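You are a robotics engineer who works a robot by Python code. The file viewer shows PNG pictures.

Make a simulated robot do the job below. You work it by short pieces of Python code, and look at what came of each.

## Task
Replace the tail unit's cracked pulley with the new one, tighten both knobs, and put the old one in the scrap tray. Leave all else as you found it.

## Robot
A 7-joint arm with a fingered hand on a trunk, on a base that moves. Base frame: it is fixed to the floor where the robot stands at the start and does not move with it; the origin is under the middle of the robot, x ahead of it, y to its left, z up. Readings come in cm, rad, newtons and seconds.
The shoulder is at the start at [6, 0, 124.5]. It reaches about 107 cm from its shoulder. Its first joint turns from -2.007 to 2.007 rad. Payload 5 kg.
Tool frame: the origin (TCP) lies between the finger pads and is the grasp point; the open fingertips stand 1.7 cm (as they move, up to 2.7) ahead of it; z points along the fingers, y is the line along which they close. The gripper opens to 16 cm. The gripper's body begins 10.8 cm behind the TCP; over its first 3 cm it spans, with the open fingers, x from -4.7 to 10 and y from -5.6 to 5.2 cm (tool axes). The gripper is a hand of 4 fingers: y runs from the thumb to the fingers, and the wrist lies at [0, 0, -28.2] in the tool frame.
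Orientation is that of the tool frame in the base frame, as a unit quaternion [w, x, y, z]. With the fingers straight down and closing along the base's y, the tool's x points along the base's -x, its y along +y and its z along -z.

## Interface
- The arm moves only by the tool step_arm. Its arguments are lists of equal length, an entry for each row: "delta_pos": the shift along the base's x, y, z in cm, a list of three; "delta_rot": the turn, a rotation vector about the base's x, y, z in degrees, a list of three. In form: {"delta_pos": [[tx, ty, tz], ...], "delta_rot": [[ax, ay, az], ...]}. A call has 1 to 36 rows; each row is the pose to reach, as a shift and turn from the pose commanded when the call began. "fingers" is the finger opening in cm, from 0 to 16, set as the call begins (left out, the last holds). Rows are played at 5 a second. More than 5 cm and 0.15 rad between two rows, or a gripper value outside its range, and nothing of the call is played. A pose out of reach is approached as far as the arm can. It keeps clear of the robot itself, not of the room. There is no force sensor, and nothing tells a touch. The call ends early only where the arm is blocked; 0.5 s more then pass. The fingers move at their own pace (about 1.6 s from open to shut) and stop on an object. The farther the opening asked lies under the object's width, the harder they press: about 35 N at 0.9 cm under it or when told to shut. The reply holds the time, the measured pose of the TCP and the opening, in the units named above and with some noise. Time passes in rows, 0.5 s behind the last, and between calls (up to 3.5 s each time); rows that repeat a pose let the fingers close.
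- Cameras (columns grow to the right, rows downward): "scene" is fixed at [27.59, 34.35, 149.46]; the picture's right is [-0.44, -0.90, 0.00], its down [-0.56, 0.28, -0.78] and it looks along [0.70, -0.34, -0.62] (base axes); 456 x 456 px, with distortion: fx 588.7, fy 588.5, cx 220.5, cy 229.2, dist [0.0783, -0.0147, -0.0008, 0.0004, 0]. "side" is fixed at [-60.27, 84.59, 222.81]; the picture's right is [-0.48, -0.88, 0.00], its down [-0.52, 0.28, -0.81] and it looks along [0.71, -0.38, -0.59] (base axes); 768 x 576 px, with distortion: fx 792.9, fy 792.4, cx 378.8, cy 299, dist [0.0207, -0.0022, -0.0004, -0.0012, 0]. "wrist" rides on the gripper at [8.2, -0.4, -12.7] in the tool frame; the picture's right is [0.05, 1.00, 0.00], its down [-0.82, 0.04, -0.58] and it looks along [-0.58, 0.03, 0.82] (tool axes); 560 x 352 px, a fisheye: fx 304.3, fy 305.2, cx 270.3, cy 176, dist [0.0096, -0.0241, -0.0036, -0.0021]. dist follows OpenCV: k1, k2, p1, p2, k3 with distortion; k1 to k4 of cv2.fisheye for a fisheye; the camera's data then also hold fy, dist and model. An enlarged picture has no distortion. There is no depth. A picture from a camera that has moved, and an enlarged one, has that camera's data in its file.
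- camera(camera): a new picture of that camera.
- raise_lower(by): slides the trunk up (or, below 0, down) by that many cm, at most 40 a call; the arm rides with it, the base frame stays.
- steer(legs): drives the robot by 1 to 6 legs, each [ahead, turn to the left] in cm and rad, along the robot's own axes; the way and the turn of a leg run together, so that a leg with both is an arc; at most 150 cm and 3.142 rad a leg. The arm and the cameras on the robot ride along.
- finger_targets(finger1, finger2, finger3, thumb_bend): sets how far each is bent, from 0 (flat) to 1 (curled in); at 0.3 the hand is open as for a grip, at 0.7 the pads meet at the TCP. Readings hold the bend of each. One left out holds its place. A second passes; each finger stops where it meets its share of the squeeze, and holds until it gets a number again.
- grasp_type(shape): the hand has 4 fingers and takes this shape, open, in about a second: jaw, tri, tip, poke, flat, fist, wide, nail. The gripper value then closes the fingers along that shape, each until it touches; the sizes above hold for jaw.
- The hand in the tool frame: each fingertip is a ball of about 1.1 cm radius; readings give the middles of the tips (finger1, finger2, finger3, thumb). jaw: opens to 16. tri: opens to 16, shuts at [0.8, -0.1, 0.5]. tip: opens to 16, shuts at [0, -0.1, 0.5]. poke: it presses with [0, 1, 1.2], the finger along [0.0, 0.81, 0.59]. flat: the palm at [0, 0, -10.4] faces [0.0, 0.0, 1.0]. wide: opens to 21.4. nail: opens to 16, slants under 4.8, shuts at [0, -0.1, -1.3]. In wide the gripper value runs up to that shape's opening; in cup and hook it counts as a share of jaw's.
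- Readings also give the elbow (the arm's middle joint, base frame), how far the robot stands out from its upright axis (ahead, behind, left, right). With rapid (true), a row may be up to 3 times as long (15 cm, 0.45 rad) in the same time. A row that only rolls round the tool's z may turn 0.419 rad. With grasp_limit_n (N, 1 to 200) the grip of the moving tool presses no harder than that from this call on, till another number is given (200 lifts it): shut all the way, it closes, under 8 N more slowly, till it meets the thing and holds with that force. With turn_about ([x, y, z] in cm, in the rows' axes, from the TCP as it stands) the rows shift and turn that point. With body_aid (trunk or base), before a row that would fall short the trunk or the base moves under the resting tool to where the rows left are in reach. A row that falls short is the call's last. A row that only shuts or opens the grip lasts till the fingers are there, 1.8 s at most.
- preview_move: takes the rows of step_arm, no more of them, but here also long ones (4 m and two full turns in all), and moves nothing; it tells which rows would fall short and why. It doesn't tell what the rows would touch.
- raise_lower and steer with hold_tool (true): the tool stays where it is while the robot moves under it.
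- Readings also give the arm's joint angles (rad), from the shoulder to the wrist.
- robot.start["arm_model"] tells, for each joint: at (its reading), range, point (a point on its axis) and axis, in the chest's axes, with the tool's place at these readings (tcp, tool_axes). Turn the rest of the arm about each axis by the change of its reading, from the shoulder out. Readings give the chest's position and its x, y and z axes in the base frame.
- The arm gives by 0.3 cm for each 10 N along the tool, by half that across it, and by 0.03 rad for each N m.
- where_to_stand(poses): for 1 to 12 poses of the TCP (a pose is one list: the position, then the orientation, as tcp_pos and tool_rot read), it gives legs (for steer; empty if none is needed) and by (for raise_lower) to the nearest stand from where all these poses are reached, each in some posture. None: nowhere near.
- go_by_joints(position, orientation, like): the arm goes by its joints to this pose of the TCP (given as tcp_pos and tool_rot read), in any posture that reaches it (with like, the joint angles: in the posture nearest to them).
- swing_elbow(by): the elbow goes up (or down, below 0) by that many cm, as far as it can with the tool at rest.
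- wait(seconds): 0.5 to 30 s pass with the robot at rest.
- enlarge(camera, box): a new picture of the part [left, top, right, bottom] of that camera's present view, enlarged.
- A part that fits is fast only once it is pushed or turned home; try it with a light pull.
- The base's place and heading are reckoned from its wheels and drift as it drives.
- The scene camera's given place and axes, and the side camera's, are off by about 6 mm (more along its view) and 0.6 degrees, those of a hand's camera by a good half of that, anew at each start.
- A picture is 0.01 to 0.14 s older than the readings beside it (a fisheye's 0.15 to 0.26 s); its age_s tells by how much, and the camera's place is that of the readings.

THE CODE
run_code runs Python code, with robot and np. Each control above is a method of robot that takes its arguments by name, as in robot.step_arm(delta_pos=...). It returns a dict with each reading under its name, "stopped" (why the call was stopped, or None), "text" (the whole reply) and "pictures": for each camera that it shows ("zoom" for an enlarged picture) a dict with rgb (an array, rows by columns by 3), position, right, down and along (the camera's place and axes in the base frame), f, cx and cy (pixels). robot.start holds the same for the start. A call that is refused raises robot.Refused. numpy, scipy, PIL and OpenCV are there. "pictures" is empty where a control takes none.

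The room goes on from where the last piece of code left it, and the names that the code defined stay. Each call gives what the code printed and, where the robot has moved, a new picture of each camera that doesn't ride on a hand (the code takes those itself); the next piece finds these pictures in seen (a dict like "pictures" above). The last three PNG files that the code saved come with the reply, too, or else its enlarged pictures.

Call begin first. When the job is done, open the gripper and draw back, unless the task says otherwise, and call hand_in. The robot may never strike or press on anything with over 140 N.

Request:
begin()

```text
The code runs in /workdir/runs/start0.
t: 0.0
tcp_pos: [38.86, -33.75, 119.23]
tool_rot: [0.0, 0.001, 1.0, 0.0]
opening: 15.99
shape: jaw
bend: [0.3, 0.3, 0.3, 0.3]
fingertips: [[3.0, 9.03, 0.73], [0.06, 9.03, 0.73], [-2.98, 9.03, 0.69], [0.03, -9.18, 0.34]]
joint angles: [1.51, 0.23, 0.806, 1.88, -0.552, 1.306, -2.569]
elbow: [9.61, -11.03, 161.39]
trunk travel left (down, up): [-85.4, 13.6]
robot x, y, heading: [0.11, 0.04, 0.004]
stands out: [45.5, 30.2, 34.5, 44.6]
chest position: [-0.03, -0.02, 124.42]
chest axes: [[1.0, 0.0, 0.0], [0.0, 1.0, 0.0], [0.0, 0.0, 1.0]]
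at 0 s; pictures: scene, side
```

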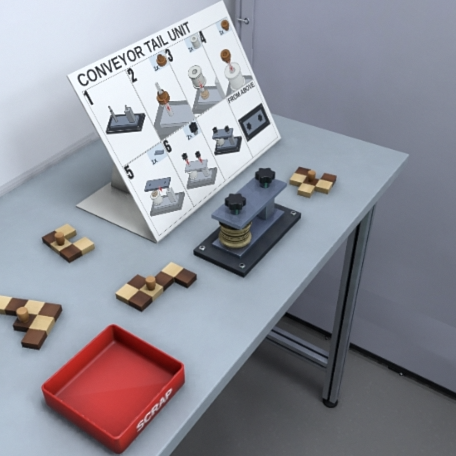

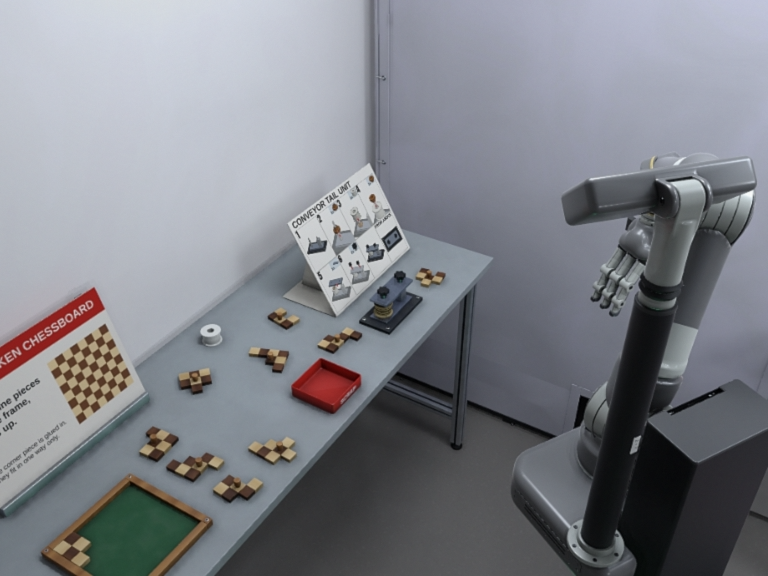

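```python
from PIL import Image
import cv2
def sv(p,name):
    Image.fromarray(p['rgb']).save(name)
r=robot.enlarge(camera='scene',box=[60,0,290,240]); sv(r['pictures']['zoom'],'a.png'); print(r['text'])
r=robot.enlarge(camera='scene',box=[185,155,315,285]); sv(r['pictures']['zoom'],'b.png')
r=robot.enlarge(camera='side',box=[170,290,300,400]); sv(r['pictures']['zoom'],'c.png')
print(robot.start.keys()); print(robot.start['arm_model'])
```

```text
1.92 times; it has an f, cx and cy of its own
dict_keys(['stopped', 'text', 't', 'tcp_pos', 'tool_rot', 'opening', 'shape', 'bend', 'fingertips', 'joint angles', 'elbow', 'trunk travel left (down, up)', 'robot x, y, heading', 'stands out', 'chest position', 'chest axes', 'pictures', 'arm_model'])
{'at': [1.51041, 0.23108, 0.80564, 1.87972, -0.55135, 1.30463, -2.5693], 'range': [[-1.95477, 1.95477], [-0.31416, 2.70526], [-2.56563, 2.56563], [0.03491, 2.56563], [-2.86234, 2.86234], [-2.86234, 2.86234], [-3.00197, 3.00197]], 'point': [[6.0, 0.01, -9.99], [6.0, 0.01, 0.01], [6.16, -2.65, 11.3], [9.54, -11.33, 37.04], [19.57, -19.61, 34.89], [38.83, -33.79, 22.94], [38.83, -33.79, 15.94]], 'axis': [[0.0, 0.0, -1.0], [0.9982, 0.0603, 0.0], [0.0138, -0.2286, 0.9734], [0.649, 0.7426, 0.1652], [0.7205, -0.5301, -0.4471], [0.7282, 0.4682, -0.5005], [-0.0001, -0.0006, -1.0]], 'slides': [False, False, False, False, False, False, False], 'tcp': [38.83, -33.8, -5.23], 'tool_axes': [[-1.0, 0.0007, 0.0001], [0.0007, 1.0, -0.0006], [-0.0001, -0.0006, -1.0]]}
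at 0 s; pictures: a.png, b.png, c.png
```

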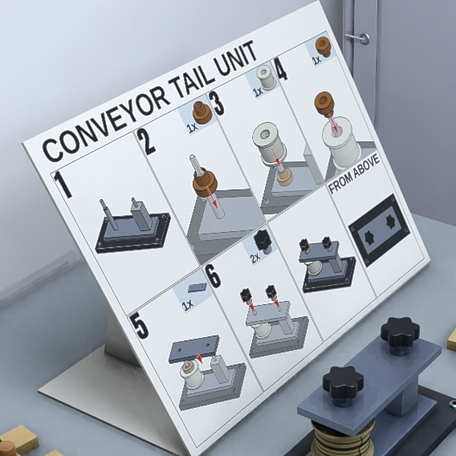

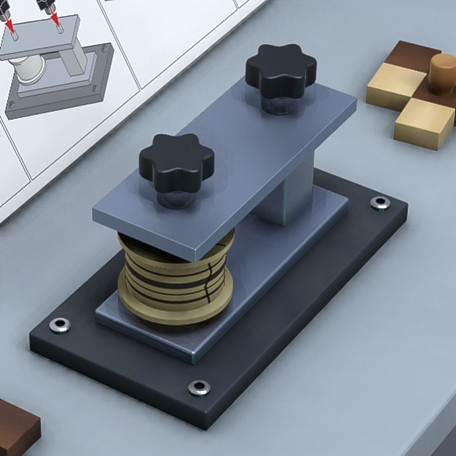

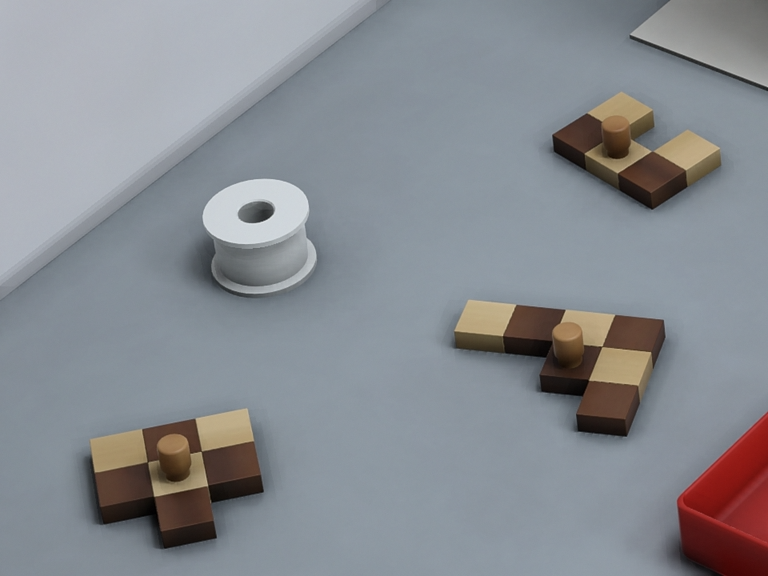

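```python
r=robot.enlarge(camera='scene',box=[120,40,215,135]); sv(r['pictures']['zoom'],'a.png'); print(r['text'])
r=robot.enlarge(camera='scene',box=[175,15,275,115]); sv(r['pictures']['zoom'],'b.png')
r=robot.enlarge(camera='scene',box=[130,120,230,220]); sv(r['pictures']['zoom'],'c.png')
```

```text
4.82 times; it has an f, cx and cy of its own
at 0 s; pictures: a.png, b.png, c.png
```

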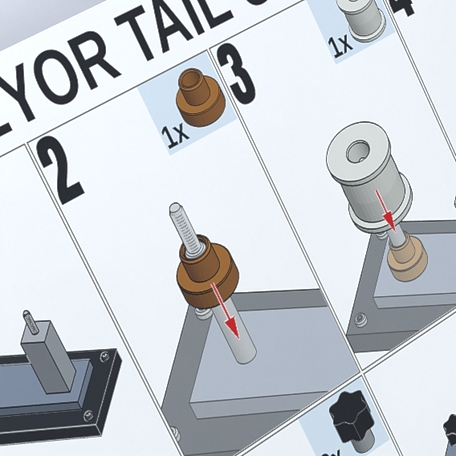

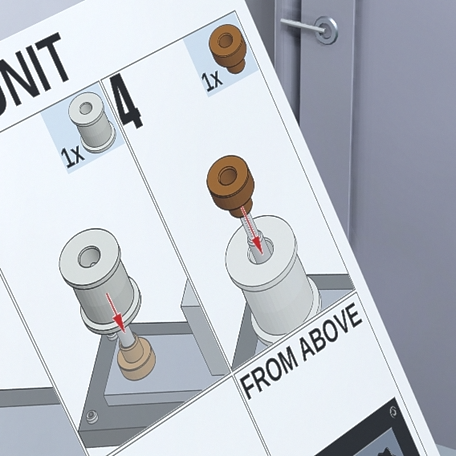

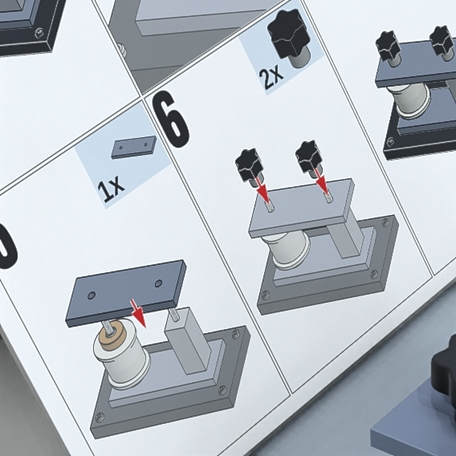

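```python
import numpy as np, cv2
from scipy.spatial.transform import Rotation as Rot
np.set_printoptions(precision=2,suppress=True,linewidth=150)
for k,p in robot.start['pictures'].items(): print(k,{a:b for a,b in p.items() if a!='rgb'})
zs=robot.enlarge(camera='scene',box=[185,155,315,285])['pictures']['zoom']
zd=robot.enlarge(camera='side',box=[335,255,455,345])['pictures']['zoom']; sv(zd,'a.png')
print({a:b for a,b in zd.items() if a!='rgb'})
w=robot.camera(camera='wrist'); print(w['text']); w=w['pictures']['wrist']; sv(w,'b.png'); print({a:b for a,b in w.items() if a!='rgb'})
```

```text
scene {'position': array([ 27.59,  34.35, 149.46]), 'right': array([-0.44, -0.9 ,  0.  ]), 'down': array([-0.56,  0.28, -0.78]), 'along': array([ 0.7 , -0.34, -0.62]), 'f': 588.7, 'cx': 220.5, 'cy': 229.2, 'fy': 588.5, 'dist': array([ 0.08, -0.01, -0.  ,  0.  ,  0.  ]), 'model': 'radial', 'age_s': 0.076}
wrist {'position': array([ 30.57, -34.25, 131.99]), 'right': array([-0.05,  1.  , -0.  ]), 'down': array([0.82, 0.04, 0.58]), 'along': array([ 0.58,  0.03, -0.82]), 'f': 304.3, 'cx': 270.3, 'cy': 176.0, 'fy': 305.2, 'dist': array([ 0.01, -0.02, -0.  , -0.  ]), 'model': 'fisheye', 'age_s': 0.167}
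side {'position': array([-60.27,  84.59, 222.81]), 'right': array([-0.48, -0.88,  0.  ]), 'down': array([-0.52,  0.28, -0.81]), 'along': array([ 0.71, -0.38, -0.59]), 'f': 792.9, 'cx': 378.8, 'cy': 299.0, 'fy': 792.4, 'dist': array([ 0.02, -0.  , -0.  , -0.  ,  0.  ]), 'model': 'radial', 'age_s': 0.069}
{'position': array([-60.27,  84.59, 222.81]), 'right': array([-0.48, -0.88,  0.  ]), 'down': array([-0.52,  0.28, -0.81]), 'along': array([ 0.71, -0.38, -0.59]), 'f': 5072.2, 'cx': 280.1, 'cy': 281.5, 'age_s': 0.069}
taken
{'position': array([ 30.57, -34.25, 131.99]), 'right': array([-0.05,  1.  , -0.  ]), 'down': array([0.82, 0.04, 0.58]), 'along': array([ 0.58,  0.03, -0.82]), 'f': 304.3, 'cx': 270.3, 'cy': 176.0, 'fy': 305.2, 'dist': array([ 0.01, -0.02, -0.  , -0.  ]), 'model': 'fisheye', 'age_s': 0.167}
at 0 s; pictures: a.png, b.png
```

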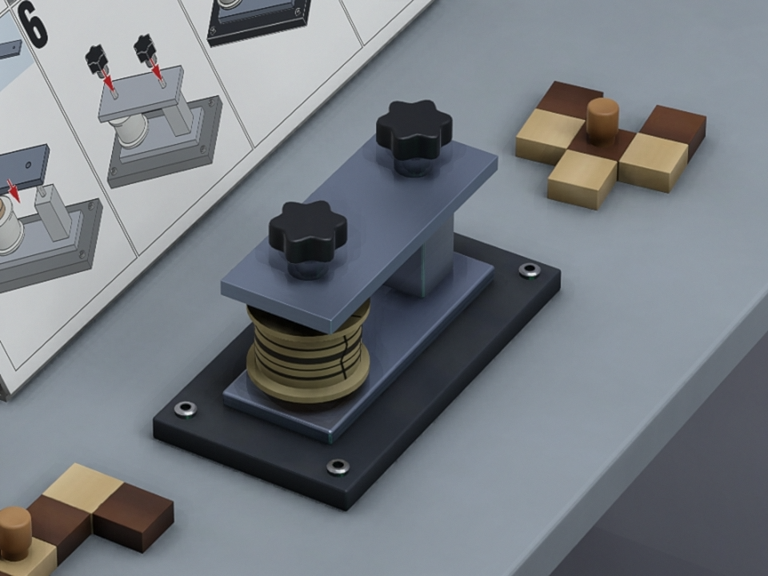

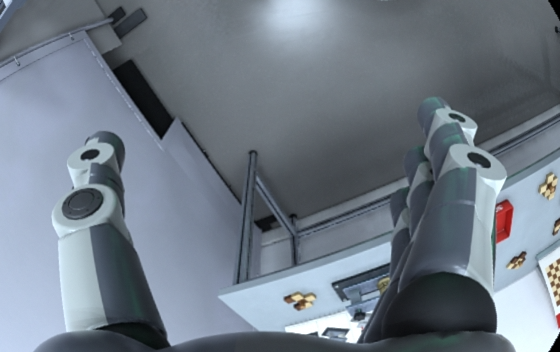

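```python
def ray(p,u,v):
    f=p['f']; fy=p.get('fy',f)
    K=np.array([[f,0,p['cx']],[0,fy,p['cy']],[0,0,1.]])
    pt=np.array([[[u,v]]],float)
    m=p.get('model')
    if m=='fisheye':
        x,y=cv2.fisheye.undistortPoints(pt,K,np.array(p['dist'][:4],float))[0,0]
    elif m=='radial':
        x,y=cv2.undistortPoints(pt,K,np.array(p['dist'],float))[0,0]
    else:
        x,y=(u-p['cx'])/f,(v-p['cy'])/fy
    d=np.array(p['right'])*x+np.array(p['down'])*y+np.array(p['along'])
    return np.array(p['position'],float), d/np.linalg.norm(d)
def proj(p,X):
    X=np.atleast_2d(np.array(X,float))-p['position']
    c=np.stack([X@p['right'],X@p['down'],X@p['along']],1)
    f=p['f']; fy=p.get('fy',f)
    K=np.array([[f,0,p['cx']],[0,fy,p['cy']],[0,0,1.]])
    m=p.get('model')
    if m=='fisheye':
        return cv2.fisheye.projectPoints(c[None],np.zeros(3),np.zeros(3),K,np.array(p['dist'][:4],float))[0][0]
    d=np.array(p['dist'],float) if m=='radial' else np.zeros(5)
    return cv2.projectPoints(c,np.zeros(3),np.zeros(3),K,d)[0][:,0]
def tri(obs):
    A=np.zeros((3,3));b=np.zeros(3);R=[]
    for p,u,v in obs:
        o,d=ray(p,u,v);M=np.eye(3)-np.outer(d,d);A+=M;b+=M@o;R.append((o,d))
    X=np.linalg.solve(A,b)
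    return X,[round(float(np.linalg.norm(np.cross(X-o,d))),2) for o,d in R]
def onz(p,u,v,z):
    o,d=ray(p,u,v);return o+d*(z-o[2])/d[2]
for n,a,b in [('knobA',(177,153),(308,222)),('knobB',(281,64),(414,120)),('screw1',(59,325),(185,409)),('screw2',(199,388),(338,467)),('screw3',(380,203),(530,270)),('platecorner',(196,249),(331,320))]:
    print(n,tri([(zs,*a),(zd,*b)]))
S=robot.start['pictures']['scene'];D=robot.start['pictures']['side']
print('table corner',tri([(S,409,155),(D,493,258),(w,218,294)]), tri([(S,409,155),(D,493,258)]))
print('piece',tri([(S,311,172),(D,429,271),(w,299,299)]))
print('foot',tri([(S,330,403),(D,456,447),(w,252,152)]))
```

```text
knobA (array([134.7 , -22.46,  62.91]), [0.37, 0.37])
knobB (array([105.56, -12.51,  90.5 ]), [0.57, 0.57])
screw1 (array([94.54,  5.24, 87.75]), [0.49, 0.49])
screw2 (array([81.5 ,  4.93, 93.91]), [0.34, 0.34])
screw3 (array([ 82.16,  -3.88, 100.08]), [0.28, 0.28])
platecorner (array([ 76.14,   8.23, 106.02]), [0.4, 0.4])
table corner (array([103.93, -45.17,  86.3 ]), [0.55, 0.91, 0.42]) (array([100.8 , -42.21,  89.17]), [0.64, 0.64])
piece (array([105.44, -22.75,  87.21]), [0.46, 1.3, 1.42])
foot (array([107.07, -39.34,   2.61]), [1.01, 0.63, 0.66])
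at 0 s; pictures: none, as the robot has not moved
```

```python
zt=86
for n,u,v in [('corner',409,155),('edge',162,455),('traycorn',119,452),('tray',42,400),('tray',184,382),('base',244,276),('base',194,253),('base',301,217),('piece',311,180),('card',157,243),('card',282,140),('cardfoot',76,205),('p2',150,292),('p3',62,245),('p4',24,320)]:
    print(n,onz(S,u,v,zt))
for n,u,v in [('corner',493,258),('edge',215,575),('newpulley',211,340),('back',130,366),('back',290,250),('tray',332,411),('base',389,334),('p5',196,383),('p6',273,453),('p7',160,445),('p4',270,360)]:
    print(n,onz(D,u,v,zt))
print(robot.start['text'])
```

```text
corner [103.6  -45.55  86.  ]
edge [64.22 23.9  86.  ]
traycorn [66.8  28.23 86.  ]
tray [77.88 34.61 86.  ]
tray [72.4  17.62 86.  ]
base [86.65  1.23 86.  ]
base [95.13  6.02 86.  ]
base [ 95.66 -14.96  86.  ]
piece [104.76 -22.94  86.  ]
card [100.2   10.53  86.  ]
card [120.3  -25.74  86.  ]
cardfoot [116.67  19.75  86.  ]
p2 [89.83 15.72 86.  ]
p3 [106.66  24.85  86.  ]
p4 [92.52 33.88 86.  ]
corner [105.64 -45.72  86.  ]
edge [37.95 68.21 86.  ]
newpulley [108.65  45.18  86.  ]
back [108.38  67.16  86.  ]
back [140.13   8.42  86.  ]
tray [68.3  28.13 86.  ]
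base [87.91  1.35 86.  ]
p5 [93.87 54.13 86.  ]
p6 [62.4  45.99 86.  ]
p7 [77.24 68.09 86.  ]
p4 [93.27 34.24 86.  ]
t: 0.0
tcp_pos: [38.86, -33.75, 119.23]
tool_rot: [0.0, 0.001, 1.0, 0.0]
opening: 15.99
shape: jaw
bend: [0.3, 0.3, 0.3, 0.3]
fingertips: [[3.0, 9.03, 0.73], [0.06, 9.03, 0.73], [-2.98, 9.03, 0.69], [0.03, -9.18, 0.34]]
joint angles: [1.51, 0.23, 0.806, 1.88, -0.552, 1.306, -2.569]
elbow: [9.61, -11.03, 161.39]
trunk travel left (down, up): [-85.4, 13.6]
robot x, y, heading: [0.11, 0.04, 0.004]
stands out: [45.5, 30.2, 34.5, 44.6]
chest position: [-0.03, -0.02, 124.42]
chest axes: [[1.0, 0.0, 0.0], [0.0, 1.0, 0.0], [0.0, 0.0, 1.0]]
at 0 s; pictures: none, as the robot has not moved
```

```python
th=np.radians(30); N=np.array([np.cos(th),np.sin(th),0]); L=np.array([-np.sin(th),np.cos(th),0]); Z=np.array([0,0,1.])
def T(n,l,z): return N*n+L*l+Z*z
def toT(p): p=np.array(p); return np.array([p@N,p@L,p[2]])
for z in (90,100,110):
    print(z,[onz(D,u,v,z) for u,v in [(515,470),(590,425),(590,545),(645,420),(738,380),(690,455)]])
def q_of(R):
    q=Rot.from_matrix(R).as_quat(); return [q[3],q[0],q[1],q[2]]
def R_of(q): return Rot.from_quat([q[1],q[2],q[3],q[0]]).as_matrix()
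R0=np.diag([-1.,1,-1])
def Rz(deg): return Rot.from_euler('z',deg,degrees=True).as_matrix()
Rd=Rz(30)@R0
poses=[list(T(80,-47,98))+q_of(Rd),list(T(80,-56,98))+q_of(Rd),list(T(78,-15,95))+q_of(Rd),list(T(116.7,-15,89))+q_of(Rd)]
poses=[[float(x) for x in p] for p in poses]
print(robot.where_to_stand(poses=poses)['text'])
print(robot.where_to_stand(poses=poses[:3])['text'])
r=robot.enlarge(camera='side',box=[400,130,768,576]); sv(r['pictures']['zoom'],'a.png')
```

```text
90 [array([29.05,  2.5 , 90.  ]), array([ 31.9 , -20.99,  90.  ]), array([ 6.2,  1. , 90. ]), array([ 27.08, -33.38,  90.  ]), array([ 26.61, -63.49,  90.  ]), array([ 14.17, -34.4 ,  90.  ])]
100 [array([ 22.32,   8.68, 100.  ]), array([ 24.96, -13.04, 100.  ]), array([  1.2 ,   7.29, 100.  ]), array([ 20.5 , -24.49, 100.  ]), array([ 20.07, -52.34, 100.  ]), array([  8.56, -25.44, 100.  ])]
110 [array([ 15.6 ,  14.86, 110.  ]), array([ 18.02,  -5.09, 110.  ]), array([ -3.81,  13.59, 110.  ]), array([ 13.92, -15.61, 110.  ]), array([ 13.53, -41.19, 110.  ]), array([  2.96, -16.48, 110.  ])]
legs: [[0.0, 0.541], [43.73, 0.0], [0.0, -0.541]]
by: 0.0
legs: [[30.0, 0.0]]
by: 0.0
at 0 s; pictures: scene, side, a.png
```

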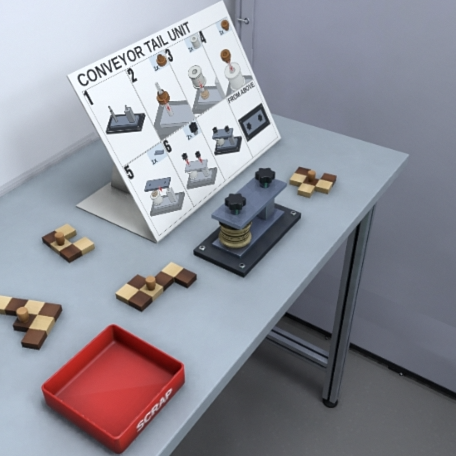

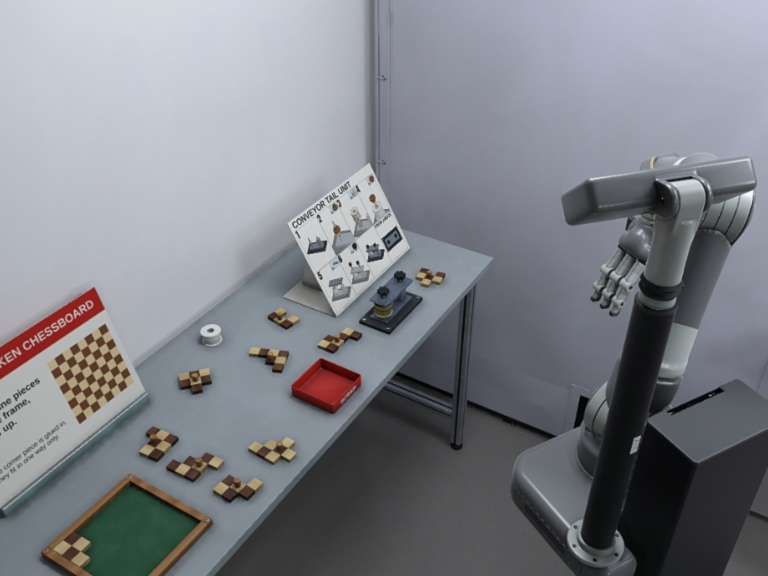

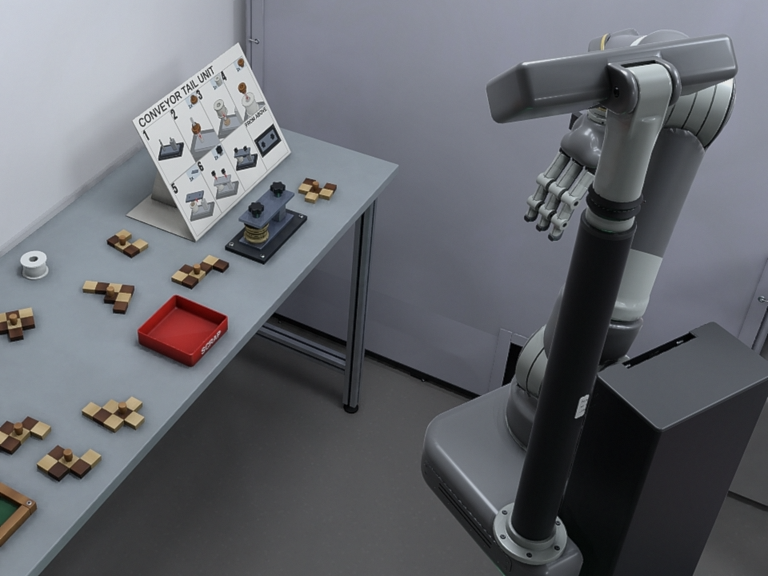

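```python
for u,v in [(470,402),(560,437),(755,512)]: print(toT(onz(D,u,v,0)))
for u,v in [(330,336),(450,392)]: print(toT(onz(S,u,v,0)))
print(toT(tri([(S,68,73),(D,288,222)])[0]), toT(tri([(S,224,0),(D,370,164)])[0]))
print(robot.preview_move(delta_pos=[[0,30,0]],delta_rot=[[0,0,0]])['text'])
print(robot.preview_move(delta_pos=[[0,30,0]],delta_rot=[[0,0,90]])['text'])
print(robot.preview_move(delta_pos=[[0,30,0]],delta_rot=[[0,0,-90]])['text'])
```

```text
[  80.98 -114.34    0.  ]
[  43.04 -115.12    0.  ]
[ -27.29 -116.99    0.  ]
[  83.71 -112.54    0.  ]
[  44.94 -112.78    0.  ]
[110.94 -44.83 109.88] [109.62 -86.56 110.29]
every row is in reach
fingertips at the last pose, as now bent (base frame): [[35.8, 5.2, 118.5], [38.8, 5.2, 118.5], [41.8, 5.2, 118.5], [38.8, -13.0, 118.8]]
every row is in reach
fingertips at the last pose, as now bent (base frame): [[29.8, -6.8, 118.5], [29.8, -3.8, 118.5], [29.8, -0.8, 118.5], [48.0, -3.8, 118.8]]
every row is in reach
fingertips at the last pose, as now bent (base frame): [[47.8, -0.8, 118.5], [47.8, -3.8, 118.5], [47.8, -6.8, 118.5], [29.6, -3.8, 118.8]]
at 0 s; pictures: scene, side
```

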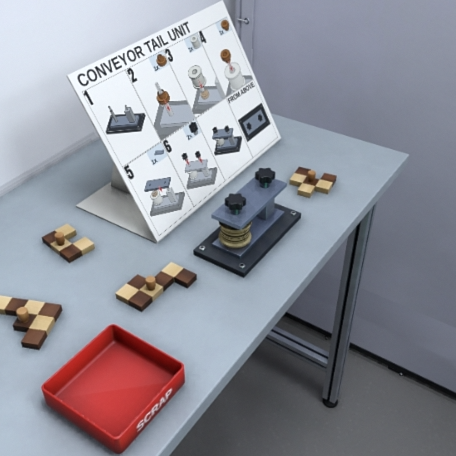

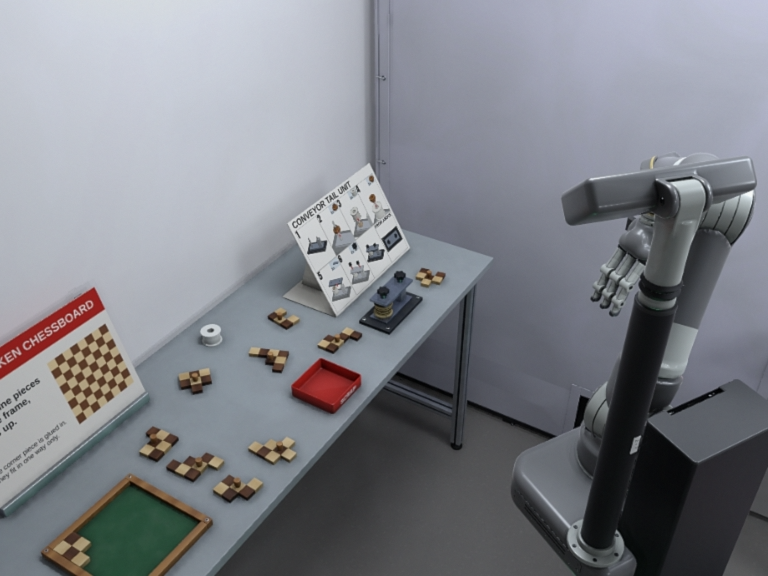

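```python
class St: pass
st=St(); st.r=robot.start; st.P=np.array(robot.start['tcp_pos'],float); st.R=R_of(robot.start['tool_rot'])
def sync(r=None):
    if r is not None: st.r=r
    st.P=np.array(st.r['tcp_pos'],float); st.R=R_of(st.r['tool_rot'])
def yaw_of(R):
    M=R@R0.T; return np.degrees(np.arctan2(M[1,0],M[0,0]))-30
def show(r=None):
    r=r or st.r
    R=R_of(r['tool_rot'])
    e=Rot.from_matrix(R@st.R.T).as_rotvec(degrees=True)
    print('t',r['t'],'T',toT(r['tcp_pos']),'yaw %.1f'%yaw_of(R),'err',toT(np.array(r['tcp_pos'])-st.P),'rerr',toT(e),'open',r['opening'],'q',np.array(r['joint angles']),'stop',r['stopped'])
def rows(Ps,Rs,**kw):
    dp=[[float(x) for x in (p-st.P)] for p in Ps]
    dr=[[float(x) for x in Rot.from_matrix(R@st.R.T).as_rotvec(degrees=True)] for R in Rs]
    r=robot.step_arm(delta_pos=dp,delta_rot=dr,**kw); st.r=r
    if r['stopped']:
        print('STOPPED',r['text']); sync()
    else:
        st.P=np.array(Ps[-1],float); st.R=Rs[-1]
    return r
def go(P=None,R=None,step=3.,rstep=7.5,hold=0,quiet=False,**kw):
    P=st.P.copy() if P is None else np.array(P,float); R=st.R.copy() if R is None else R
    rv=Rot.from_matrix(R@st.R.T).as_rotvec()
    n=max(1,int(np.ceil(np.linalg.norm(P-st.P)/step-1e-6)),int(np.ceil(np.degrees(np.linalg.norm(rv))/rstep-1e-6)))
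    P0,Ra=st.P.copy(),st.R.copy()
    Ps=[P0+(P-P0)*(i+1)/n for i in range(n)]+[P]*hold
    Rs=[Rot.from_rotvec(rv*(i+1)/n).as_matrix()@Ra for i in range(n)]+[R]*hold
    for i in range(0,len(Ps),36):
        r=rows(Ps[i:i+36],Rs[i:i+36],**kw)
        if r['stopped']: break
    if not quiet: show()
    return r
def Ry(y): return Rz(30+y)@R0
r=go(st.P+np.array([0,25,0]))
r=robot.steer(legs=[[0,-0.608],[35.3,0],[0,1.128]]); sync(r); print(r['text'])
```

```text
t 2.3 T [ 29.32 -27.14 118.96] yaw -30.1 err [ 0.04 -0.14 -0.27] rerr [-0.2   0.11  0.  ] open 15.99 q [ 1.16 -0.24  0.8   2.25 -0.16  1.26 -2.39] stop None
t: 9.1
tcp_pos: [68.41, -8.04, 119.17]
tool_rot: [0.001, -0.266, 0.964, -0.001]
opening: 15.99
shape: jaw
bend: [0.3, 0.3, 0.3, 0.3]
fingertips: [[3.04, 9.02, 0.61], [0.01, 9.03, 0.58], [-2.99, 8.94, 0.53], [0.03, -9.18, 0.34]]
joint angles: [1.164, -0.234, 0.801, 2.243, -0.161, 1.258, -2.388]
elbow: [32.03, -11.55, 162.74]
trunk travel left (down, up): [-85.4, 13.6]
robot x, y, heading: [30.78, -20.58, 0.537]
stands out: [45.6, 30.2, 34.5, 34.5]
chest position: [30.27, -20.44, 124.53]
chest axes: [[0.8584, 0.5129, -0.0001], [-0.5129, 0.8584, 0.0001], [0.0001, 0.0, 1.0]]
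at 9 s; pictures: scene, side
```

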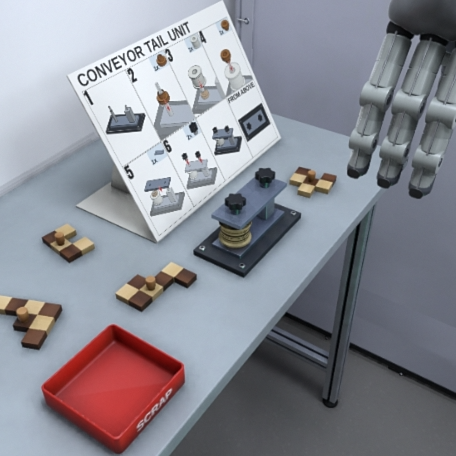

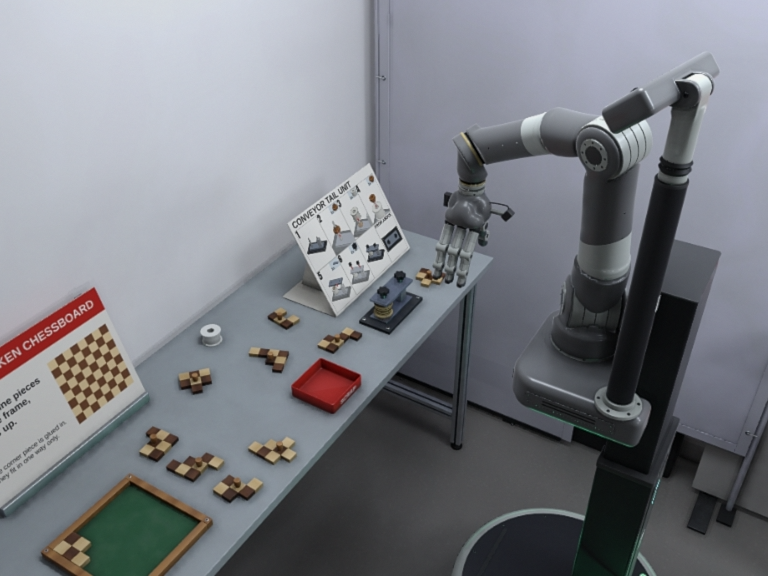

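```python
r=robot.steer(legs=[[16.5,0]]); sync(r); print(r['text'])
def wcam(name=None,up=2):
    r=robot.camera(camera='wrist'); p=r['pictures']['wrist']
    if name: Image.fromarray(cv2.resize(p['rgb'],None,fx=up,fy=up,interpolation=cv2.INTER_CUBIC)).save(name)
    return p
robot.wait(seconds=0.5)
w=wcam('a.png')
```

```text
t: 10.8
tcp_pos: [82.3, 0.25, 119.18]
tool_rot: [0.0, -0.267, 0.964, 0.0]
opening: 15.99
shape: jaw
bend: [0.3, 0.3, 0.3, 0.3]
fingertips: [[3.04, 9.02, 0.61], [0.01, 9.03, 0.58], [-2.99, 8.94, 0.53], [0.03, -9.18, 0.34]]
joint angles: [1.164, -0.234, 0.801, 2.243, -0.159, 1.258, -2.388]
elbow: [45.96, -2.99, 162.39]
trunk travel left (down, up): [-85.4, 13.6]
robot x, y, heading: [44.38, -11.99, 0.536]
stands out: [45.7, 30.2, 34.5, 34.5]
chest position: [44.22, -12.16, 124.4]
chest axes: [[0.8579, 0.5137, -0.0008], [-0.5137, 0.8579, -0.0001], [0.0007, 0.0005, 1.0]]
at 11 s; pictures: scene, side, a.png
```

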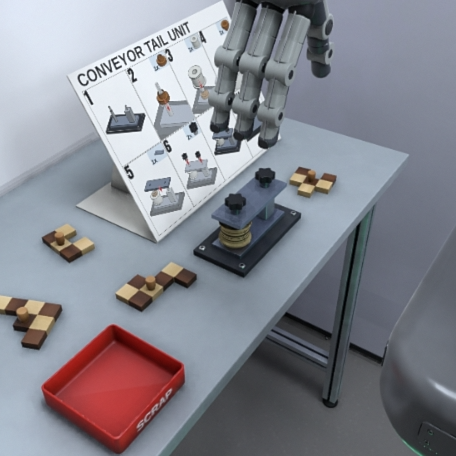

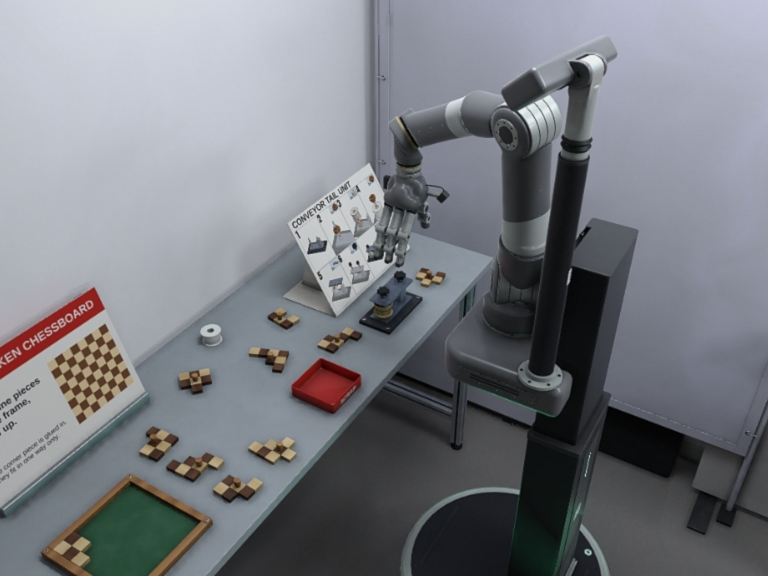

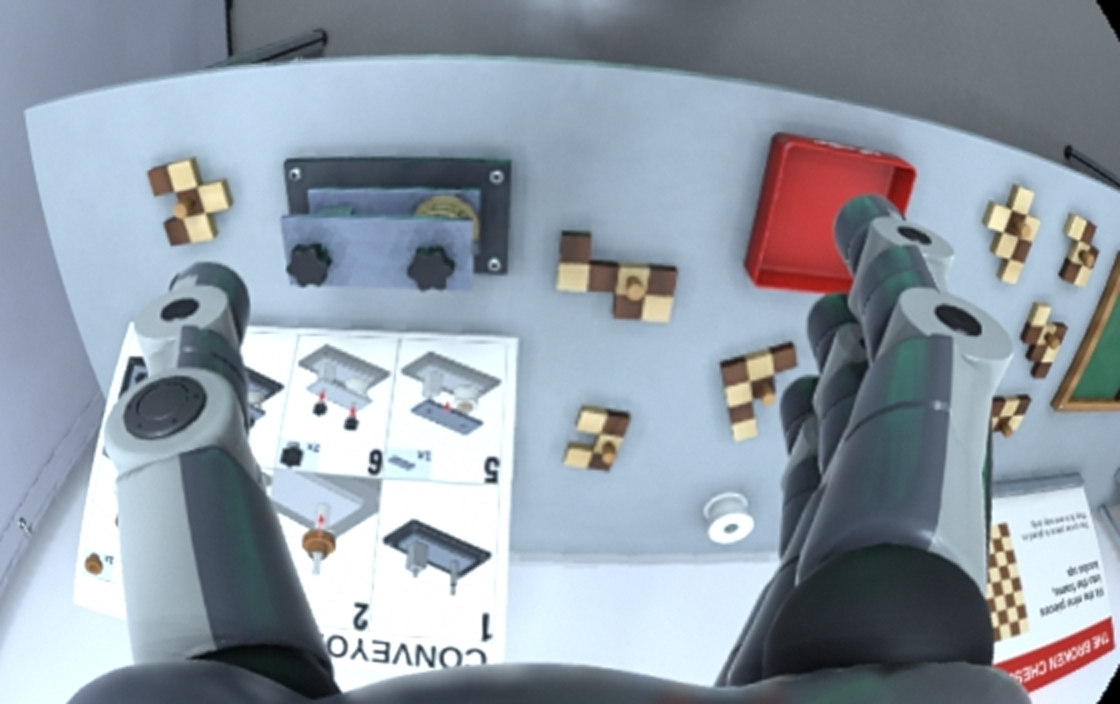

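```python
import pickle
def wzoom(X,half=60,name=None,p=None):
    p=p or wcam()
    u,v=proj(p,X)[0]
    hw,hh=half*560/352,half
    u=np.clip(u,hw,560-hw); v=np.clip(v,hh,352-hh)
    r=robot.enlarge(camera='wrist',box=[int(u-hw),int(v-hh),int(u+hw),int(v+hh)])
    z=r['pictures']['zoom']; z['tcp']=np.array(st.r['tcp_pos']); z['R']=R_of(st.r['tool_rot']); z['full']=p
    if name: sv(z,name)
    return z
U=T(80.4,-51.6,92)
V=[]
go(T(76,-51.6,110),Ry(0),hold=2)
V.append(wzoom(U,75,'a.png'))
print({a:b for a,b in V[0].items() if a not in('rgb','full')}, V[0]['rgb'].shape)
go(T(80,-48,110),Ry(-90),hold=2)
V.append(wzoom(U,75,'b.png'))
go(T(84,-51.6,110),Ry(-179),hold=2)
V.append(wzoom(U,75,'c.png'))
```

```text
t 12.8 T [ 75.9  -51.32 109.9 ] yaw -0.1 err [-0.1   0.28 -0.1 ] rerr [ 0.2   0.3  -0.09] open 15.99 q [ 1.17  0.24  0.76  2.14 -0.48  0.99 -2.09] stop None
{'position': array([ 84.6 , -11.05, 122.77]), 'right': array([-0.54,  0.84,  0.  ]), 'down': array([0.69, 0.44, 0.57]), 'along': array([ 0.48,  0.31, -0.82]), 'f': 621.7, 'cx': 289.8, 'cy': 439.9, 'age_s': 0.178, 'tcp': array([ 91.39,  -6.49, 109.9 ]), 'R': array([[-0.87, -0.5 , -0.01],
       [-0.5 ,  0.87,  0.  ],
       [ 0.01,  0.  , -1.  ]])} (560, 560, 3)
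t 15.6 T [ 79.72 -47.88 109.9 ] yaw -90.1 err [-0.28  0.12 -0.1 ] rerr [-0.11  0.2  -0.1 ] open 15.99 q [ 0.85  0.26  0.53  2.08 -0.44  1.   -0.46] stop None
t 18.5 T [ 83.93 -51.48 109.64] yaw -179.3 err [-0.07  0.12 -0.36] rerr [ 0.06  0.22 -0.26] open 15.99 q [ 0.62  0.35  0.25  1.92 -0.39  1.05  0.97] stop None
at 19 s; pictures: scene, side, a.png, b.png, c.png
```

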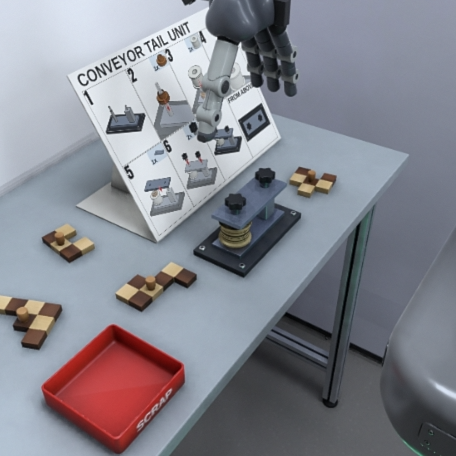

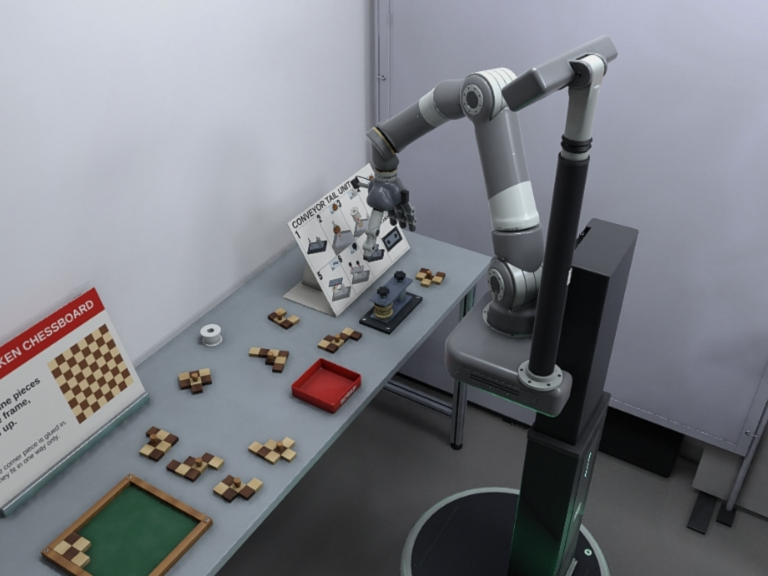

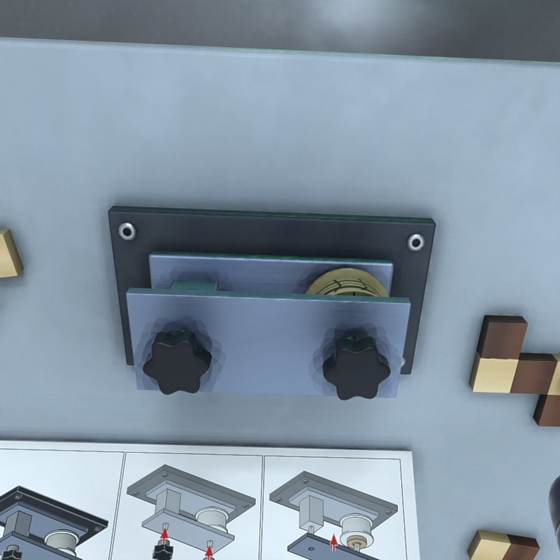

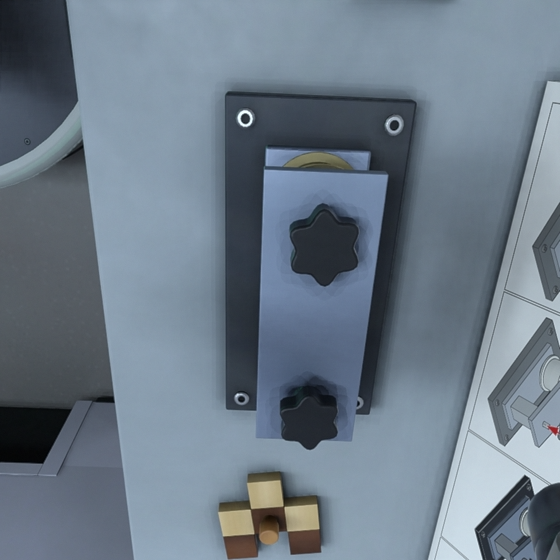

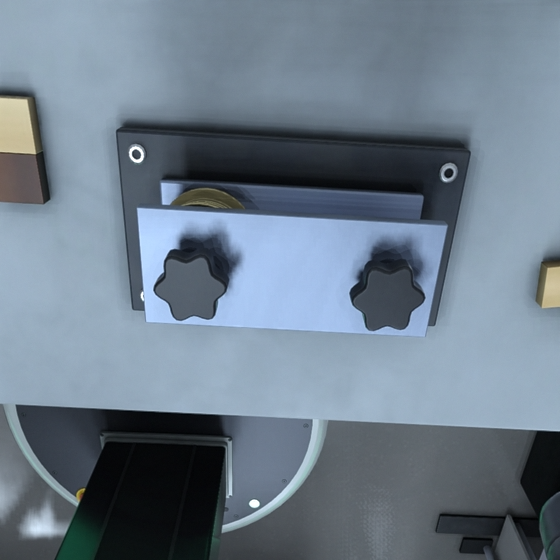

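```python
A=[];Cc=[]
for i in range(8):
    r=robot.wait(seconds=0.5); A.append(list(toT(r['tcp_pos']))+[yaw_of(R_of(r['tool_rot']))]+list(r['chest position'])+list(r['joint angles']))
    p=wcam(); Cc.append(list(toT(p['position']))+list(toT(p['along'])*57.3))
print(np.array(A)); print(np.array(Cc)); print(toT(st.P))
go(T(80.4,-55,110),Ry(-270),hold=2)
V.append(wzoom(U,75,'a.png'))
go(T(80.4,-60,104),Ry(-270),hold=2)
V.append(wzoom(U,85,'b.png'))
go(T(86,-51.6,104),Ry(-180),hold=2)
V.append(wzoom(U,85,'c.png'))
```

```text
[[  83.93  -51.51  109.64 -179.15   44.19  -12.21  124.36    0.62    0.35    0.25    1.92   -0.39    1.05    0.97]
 [  83.94  -51.51  109.64 -179.15   44.19  -12.21  124.36    0.62    0.35    0.25    1.92   -0.39    1.05    0.97]
 [  83.93  -51.51  109.64 -179.15   44.19  -12.21  124.36    0.62    0.35    0.25    1.92   -0.39    1.05    0.97]
 [  83.93  -51.51  109.64 -179.15   44.19  -12.21  124.36    0.62    0.35    0.25    1.92   -0.39    1.05    0.97]
 [  83.93  -51.51  109.64 -179.15   44.19  -12.21  124.36    0.62    0.35    0.25    1.92   -0.39    1.05    0.97]
 [  83.93  -51.51  109.64 -179.15   44.19  -12.21  124.36    0.62    0.35    0.25    1.92   -0.39    1.05    0.97]
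 [  83.93  -51.51  109.64 -179.15   44.19  -12.21  124.36    0.62    0.35    0.25    1.92   -0.39    1.05    0.97]
 [  83.93  -51.51  109.64 -179.15   44.19  -12.21  124.36    0.62    0.35    0.25    1.92   -0.39    1.05    0.97]]
[[ 92.1  -50.98 122.39 -33.23  -2.14 -46.63]
 [ 91.97 -50.97 122.5  -33.16  -2.15 -46.68]
 [ 91.97 -50.97 122.5  -33.17  -2.15 -46.68]
 [ 91.97 -50.97 122.5  -33.16  -2.15 -46.68]
 [ 91.97 -50.97 122.5  -33.16  -2.15 -46.68]
 [ 91.97 -50.97 122.5  -33.16  -2.15 -46.68]
 [ 91.97 -50.97 122.5  -33.16  -2.15 -46.68]
 [ 91.97 -50.97 122.5  -33.16  -2.15 -46.68]]
[ 84.  -51.6 110. ]
t 25.6 T [ 80.14 -55.06 109.82] yaw 90.1 err [-0.26 -0.06 -0.18] rerr [ 0.02 -0.26  0.1 ] open 15.99 q [ 0.48  0.29 -0.03  1.98 -0.26  1.01  2.36] stop None
t 26.8 T [ 80.06 -59.97 103.88] yaw 89.8 err [-0.34  0.03 -0.12] rerr [ 0.11 -0.2  -0.16] open 15.99 q [ 0.55  0.44 -0.06  1.94 -0.19  0.89  2.3 ] stop None
t 29.6 T [ 85.96 -51.56 103.97] yaw -180.0 err [-0.04  0.04 -0.03] rerr [-0.03 -0.11  0.02] open 15.99 q [ 0.65  0.48  0.32  1.9  -0.45  0.93  1.12] stop None
at 30 s; pictures: scene, side, a.png, b.png, c.png
```

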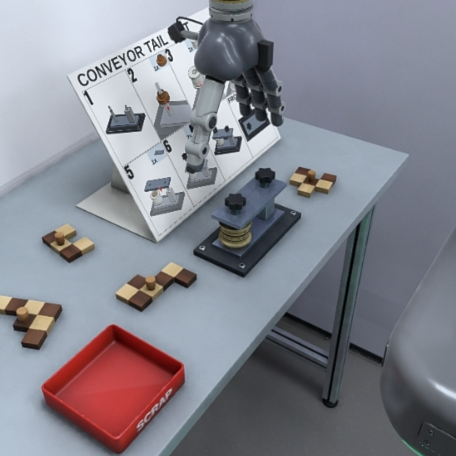

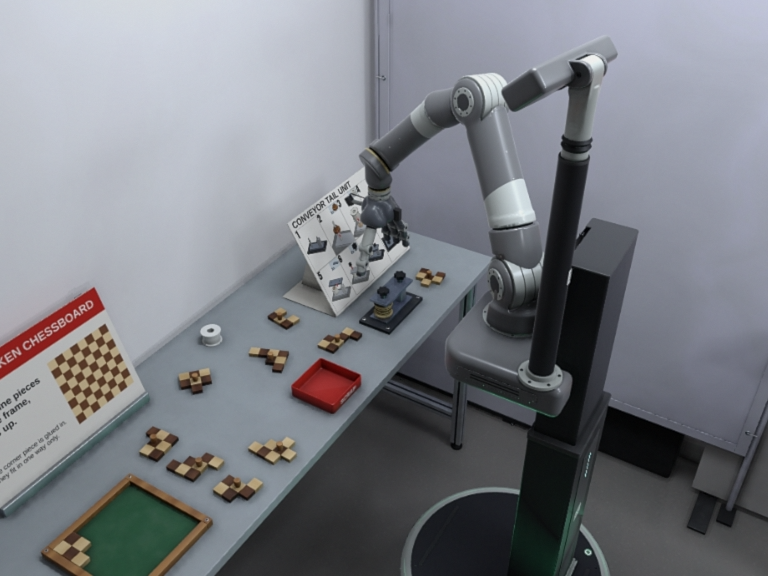

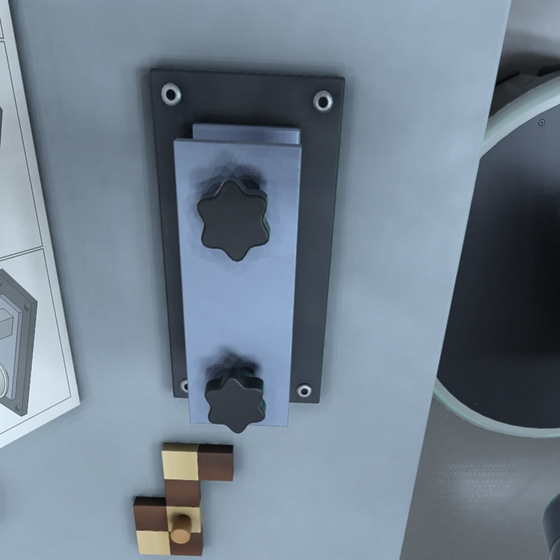

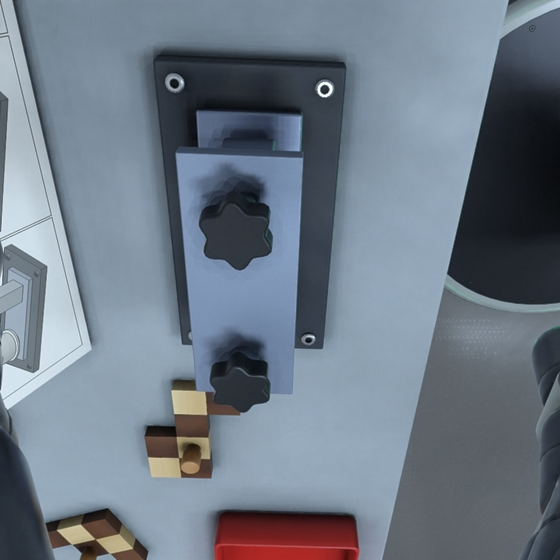

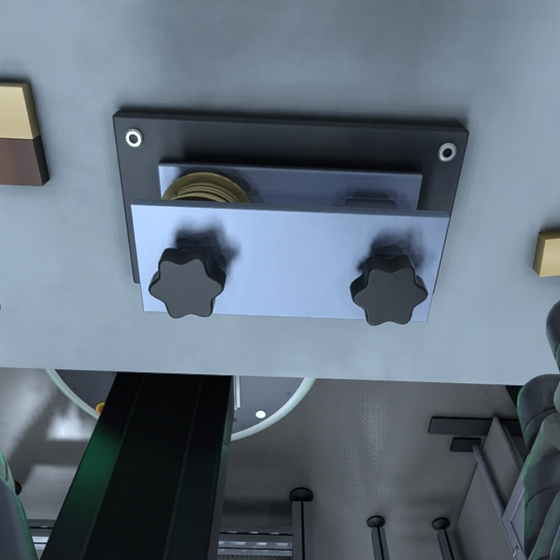

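```python
from scipy.optimize import least_squares
cm=[(T(76,-51.6,110),0),(T(80,-48,110),-90),(T(84,-51.6,110),-179),(T(80.4,-55,110),-270),(T(80.4,-60,104),-270),(T(86,-51.6,104),-180)]
for v,(P,y) in zip(V,cm): v['cP']=P; v['cR']=Ry(y)
# nominal mount
Ms=[];ts=[]
for v in V:
    C=np.stack([v['right'],v['down'],v['along']],1)
    Ms.append(v['R'].T@C); ts.append(v['R'].T@(v['position']-v['tcp']))
M0=Rot.from_matrix(np.array(Ms)).mean().as_matrix(); t0=np.mean(ts,0); print(np.array(ts),M0)
obs=[dict(NR=(127,231),NL=(416,242),pNR=(127,293),pNL=(410,302),pFL=(397,398),pFR=(136,389),B=(177,367),A=(357,373)),
dict(NL=(245,118),FL=(394,125),NR=(241,399),pNL=(264,170),pFL=(388,174),pFR=(352,441),pNR=(256,437),A=(324,248),B=(309,422)),
dict(FL=(136,153),FR=(449,172),pFL=(138,208),pFR=(447,224),pNR=(425,335),pNL=(146,322),A=(190,288),B=(388,299)),
dict(FR=(171,94),NR=(323,101),NL=(304,391),pFR=(174,141),pNR=(301,146),pNL=(288,426),pFL=(190,423),B=(233,225),A=(235,404)),
dict(FR=(175,83),NR=(325,89),NL=(308,339),pFR=(176,152),pNR=(302,157),pNL=(292,394),pFL=(197,391),B=(235,236),A=(241,385)),
dict(FL=(134,138),FR=(447,152),pFL=(131,205),pFR=(449,217),pNR=(428,321),pNL=(144,311),A=(186,288),B=(389,296))]
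names=sorted({k for o in obs for k in o})
def camfrom(v,P,R,mt):
    C=R@Rot.from_rotvec(mt[3:]).as_matrix()@M0
    c=dict(v); c.update(position=P+R@(t0+mt[:3]),right=C[:,0],down=C[:,1],along=C[:,2]); return c
def BA(V,obs,use='c',sp=0.08,sr=0.002):
    names=sorted({k for o in obs for k in o})
    X0=np.array([tri([(v,*o[k]) for v,o in zip(V,obs) if k in o])[0] for k in names])
    nv=len(V)
    def un(x): return x[:6],x[6:6+6*nv].reshape(nv,6),x[6+6*nv:].reshape(-1,3)
    def res(x):
        mt,dv,X=un(x); out=[mt[:3]/0.35,mt[3:]/0.006,(dv[:,:3]/sp).ravel(),(dv[:,3:]/sr).ravel()]
        for v,o,d in zip(V,obs,dv):
            P,R=(v['cP'],v['cR']) if use=='c' else (v['tcp'],v['R'])
            c=camfrom(v,P+d[:3],Rot.from_rotvec(d[3:]).as_matrix()@R,mt)
            ks=list(o); out.append(((proj(c,X[[names.index(k) for k in ks]])-np.array([o[k] for k in ks]))/1.0).ravel())
        return np.concatenate(out)
    s=least_squares(res,np.concatenate([np.zeros(6+6*nv),X0.ravel()]))
    mt,dv,X=un(s.x); print(use,'cost',s.cost,'mount',mt[:3],np.degrees(mt[3:]),'rms px',np.std(s.fun[6+6*nv:]))
    print(np.c_[dv[:,:3],np.degrees(dv[:,3:])])
    for k,x in zip(names,X): print(k,toT(x))
    return mt,dict(zip(names,X)),dv
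mt,F,dv=BA(V,obs,'c'); _=BA(V,obs,'m')
```

```text
[[  8.23  -0.52 -12.83]
 [  8.26  -0.32 -12.9 ]
 [  8.13  -0.4  -12.78]
 [  8.13  -0.52 -12.87]
 [  8.12  -0.57 -12.85]
 [  8.16  -0.52 -12.61]] [[ 0.05 -0.82 -0.58]
 [ 1.    0.04  0.03]
 [-0.   -0.58  0.82]]
c cost 22.04357850066665 mount [0.46 0.3  0.01] [ 0.21  0.05 -0.1 ] rms px 0.5615979863674302
[[-0.05  0.06 -0.07  0.04  0.08 -0.01]
 [-0.02 -0.05  0.04 -0.04  0.   -0.01]
 [-0.07  0.01 -0.04 -0.03  0.08 -0.09]
 [ 0.03 -0.01 -0.02  0.02 -0.06  0.09]
 [ 0.01  0.    0.06  0.01 -0.02 -0.03]
 [ 0.09 -0.02  0.03  0.01 -0.04  0.05]]
A [ 82.51 -47.58  95.03]
B [ 82.67 -56.63  95.17]
FL [ 86.43 -43.62  86.05]
FR [ 86.64 -60.56  85.99]
NL [ 78.55 -43.74  86.06]
NR [ 78.78 -60.69  86.13]
pFL [ 85.28 -44.86  92.71]
pFR [ 85.51 -59.34  92.66]
pNL [ 79.67 -44.95  92.66]
pNR [ 79.92 -59.43  92.62]
m cost 19.070211178274313 mount [0.23 0.25 0.01] [0.13 0.2  0.02] rms px 0.5126703229195275
[[-0.02 -0.09 -0.1  -0.08  0.04 -0.01]
 [ 0.06  0.1   0.01  0.07 -0.04  0.01]
 [-0.06 -0.04  0.07 -0.04  0.05 -0.01]
 [-0.03  0.03 -0.    0.05  0.01  0.01]
 [ 0.04  0.02  0.06  0.   -0.03 -0.01]
 [ 0.01 -0.02 -0.03 -0.    0.    0.01]]
A [ 82.32 -47.5   95.01]
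B [ 82.44 -56.49  95.14]
FL [ 86.23 -43.56  86.01]
FR [ 86.39 -60.41  86.02]
NL [ 78.39 -43.64  86.03]
NR [ 78.55 -60.52  86.08]
pFL [ 85.08 -44.8   92.69]
pFR [ 85.25 -59.19  92.63]
pNL [ 79.5  -44.87  92.64]
pNR [ 79.7  -59.26  92.6 ]
at 30 s; pictures: none, as the robot has not moved
```

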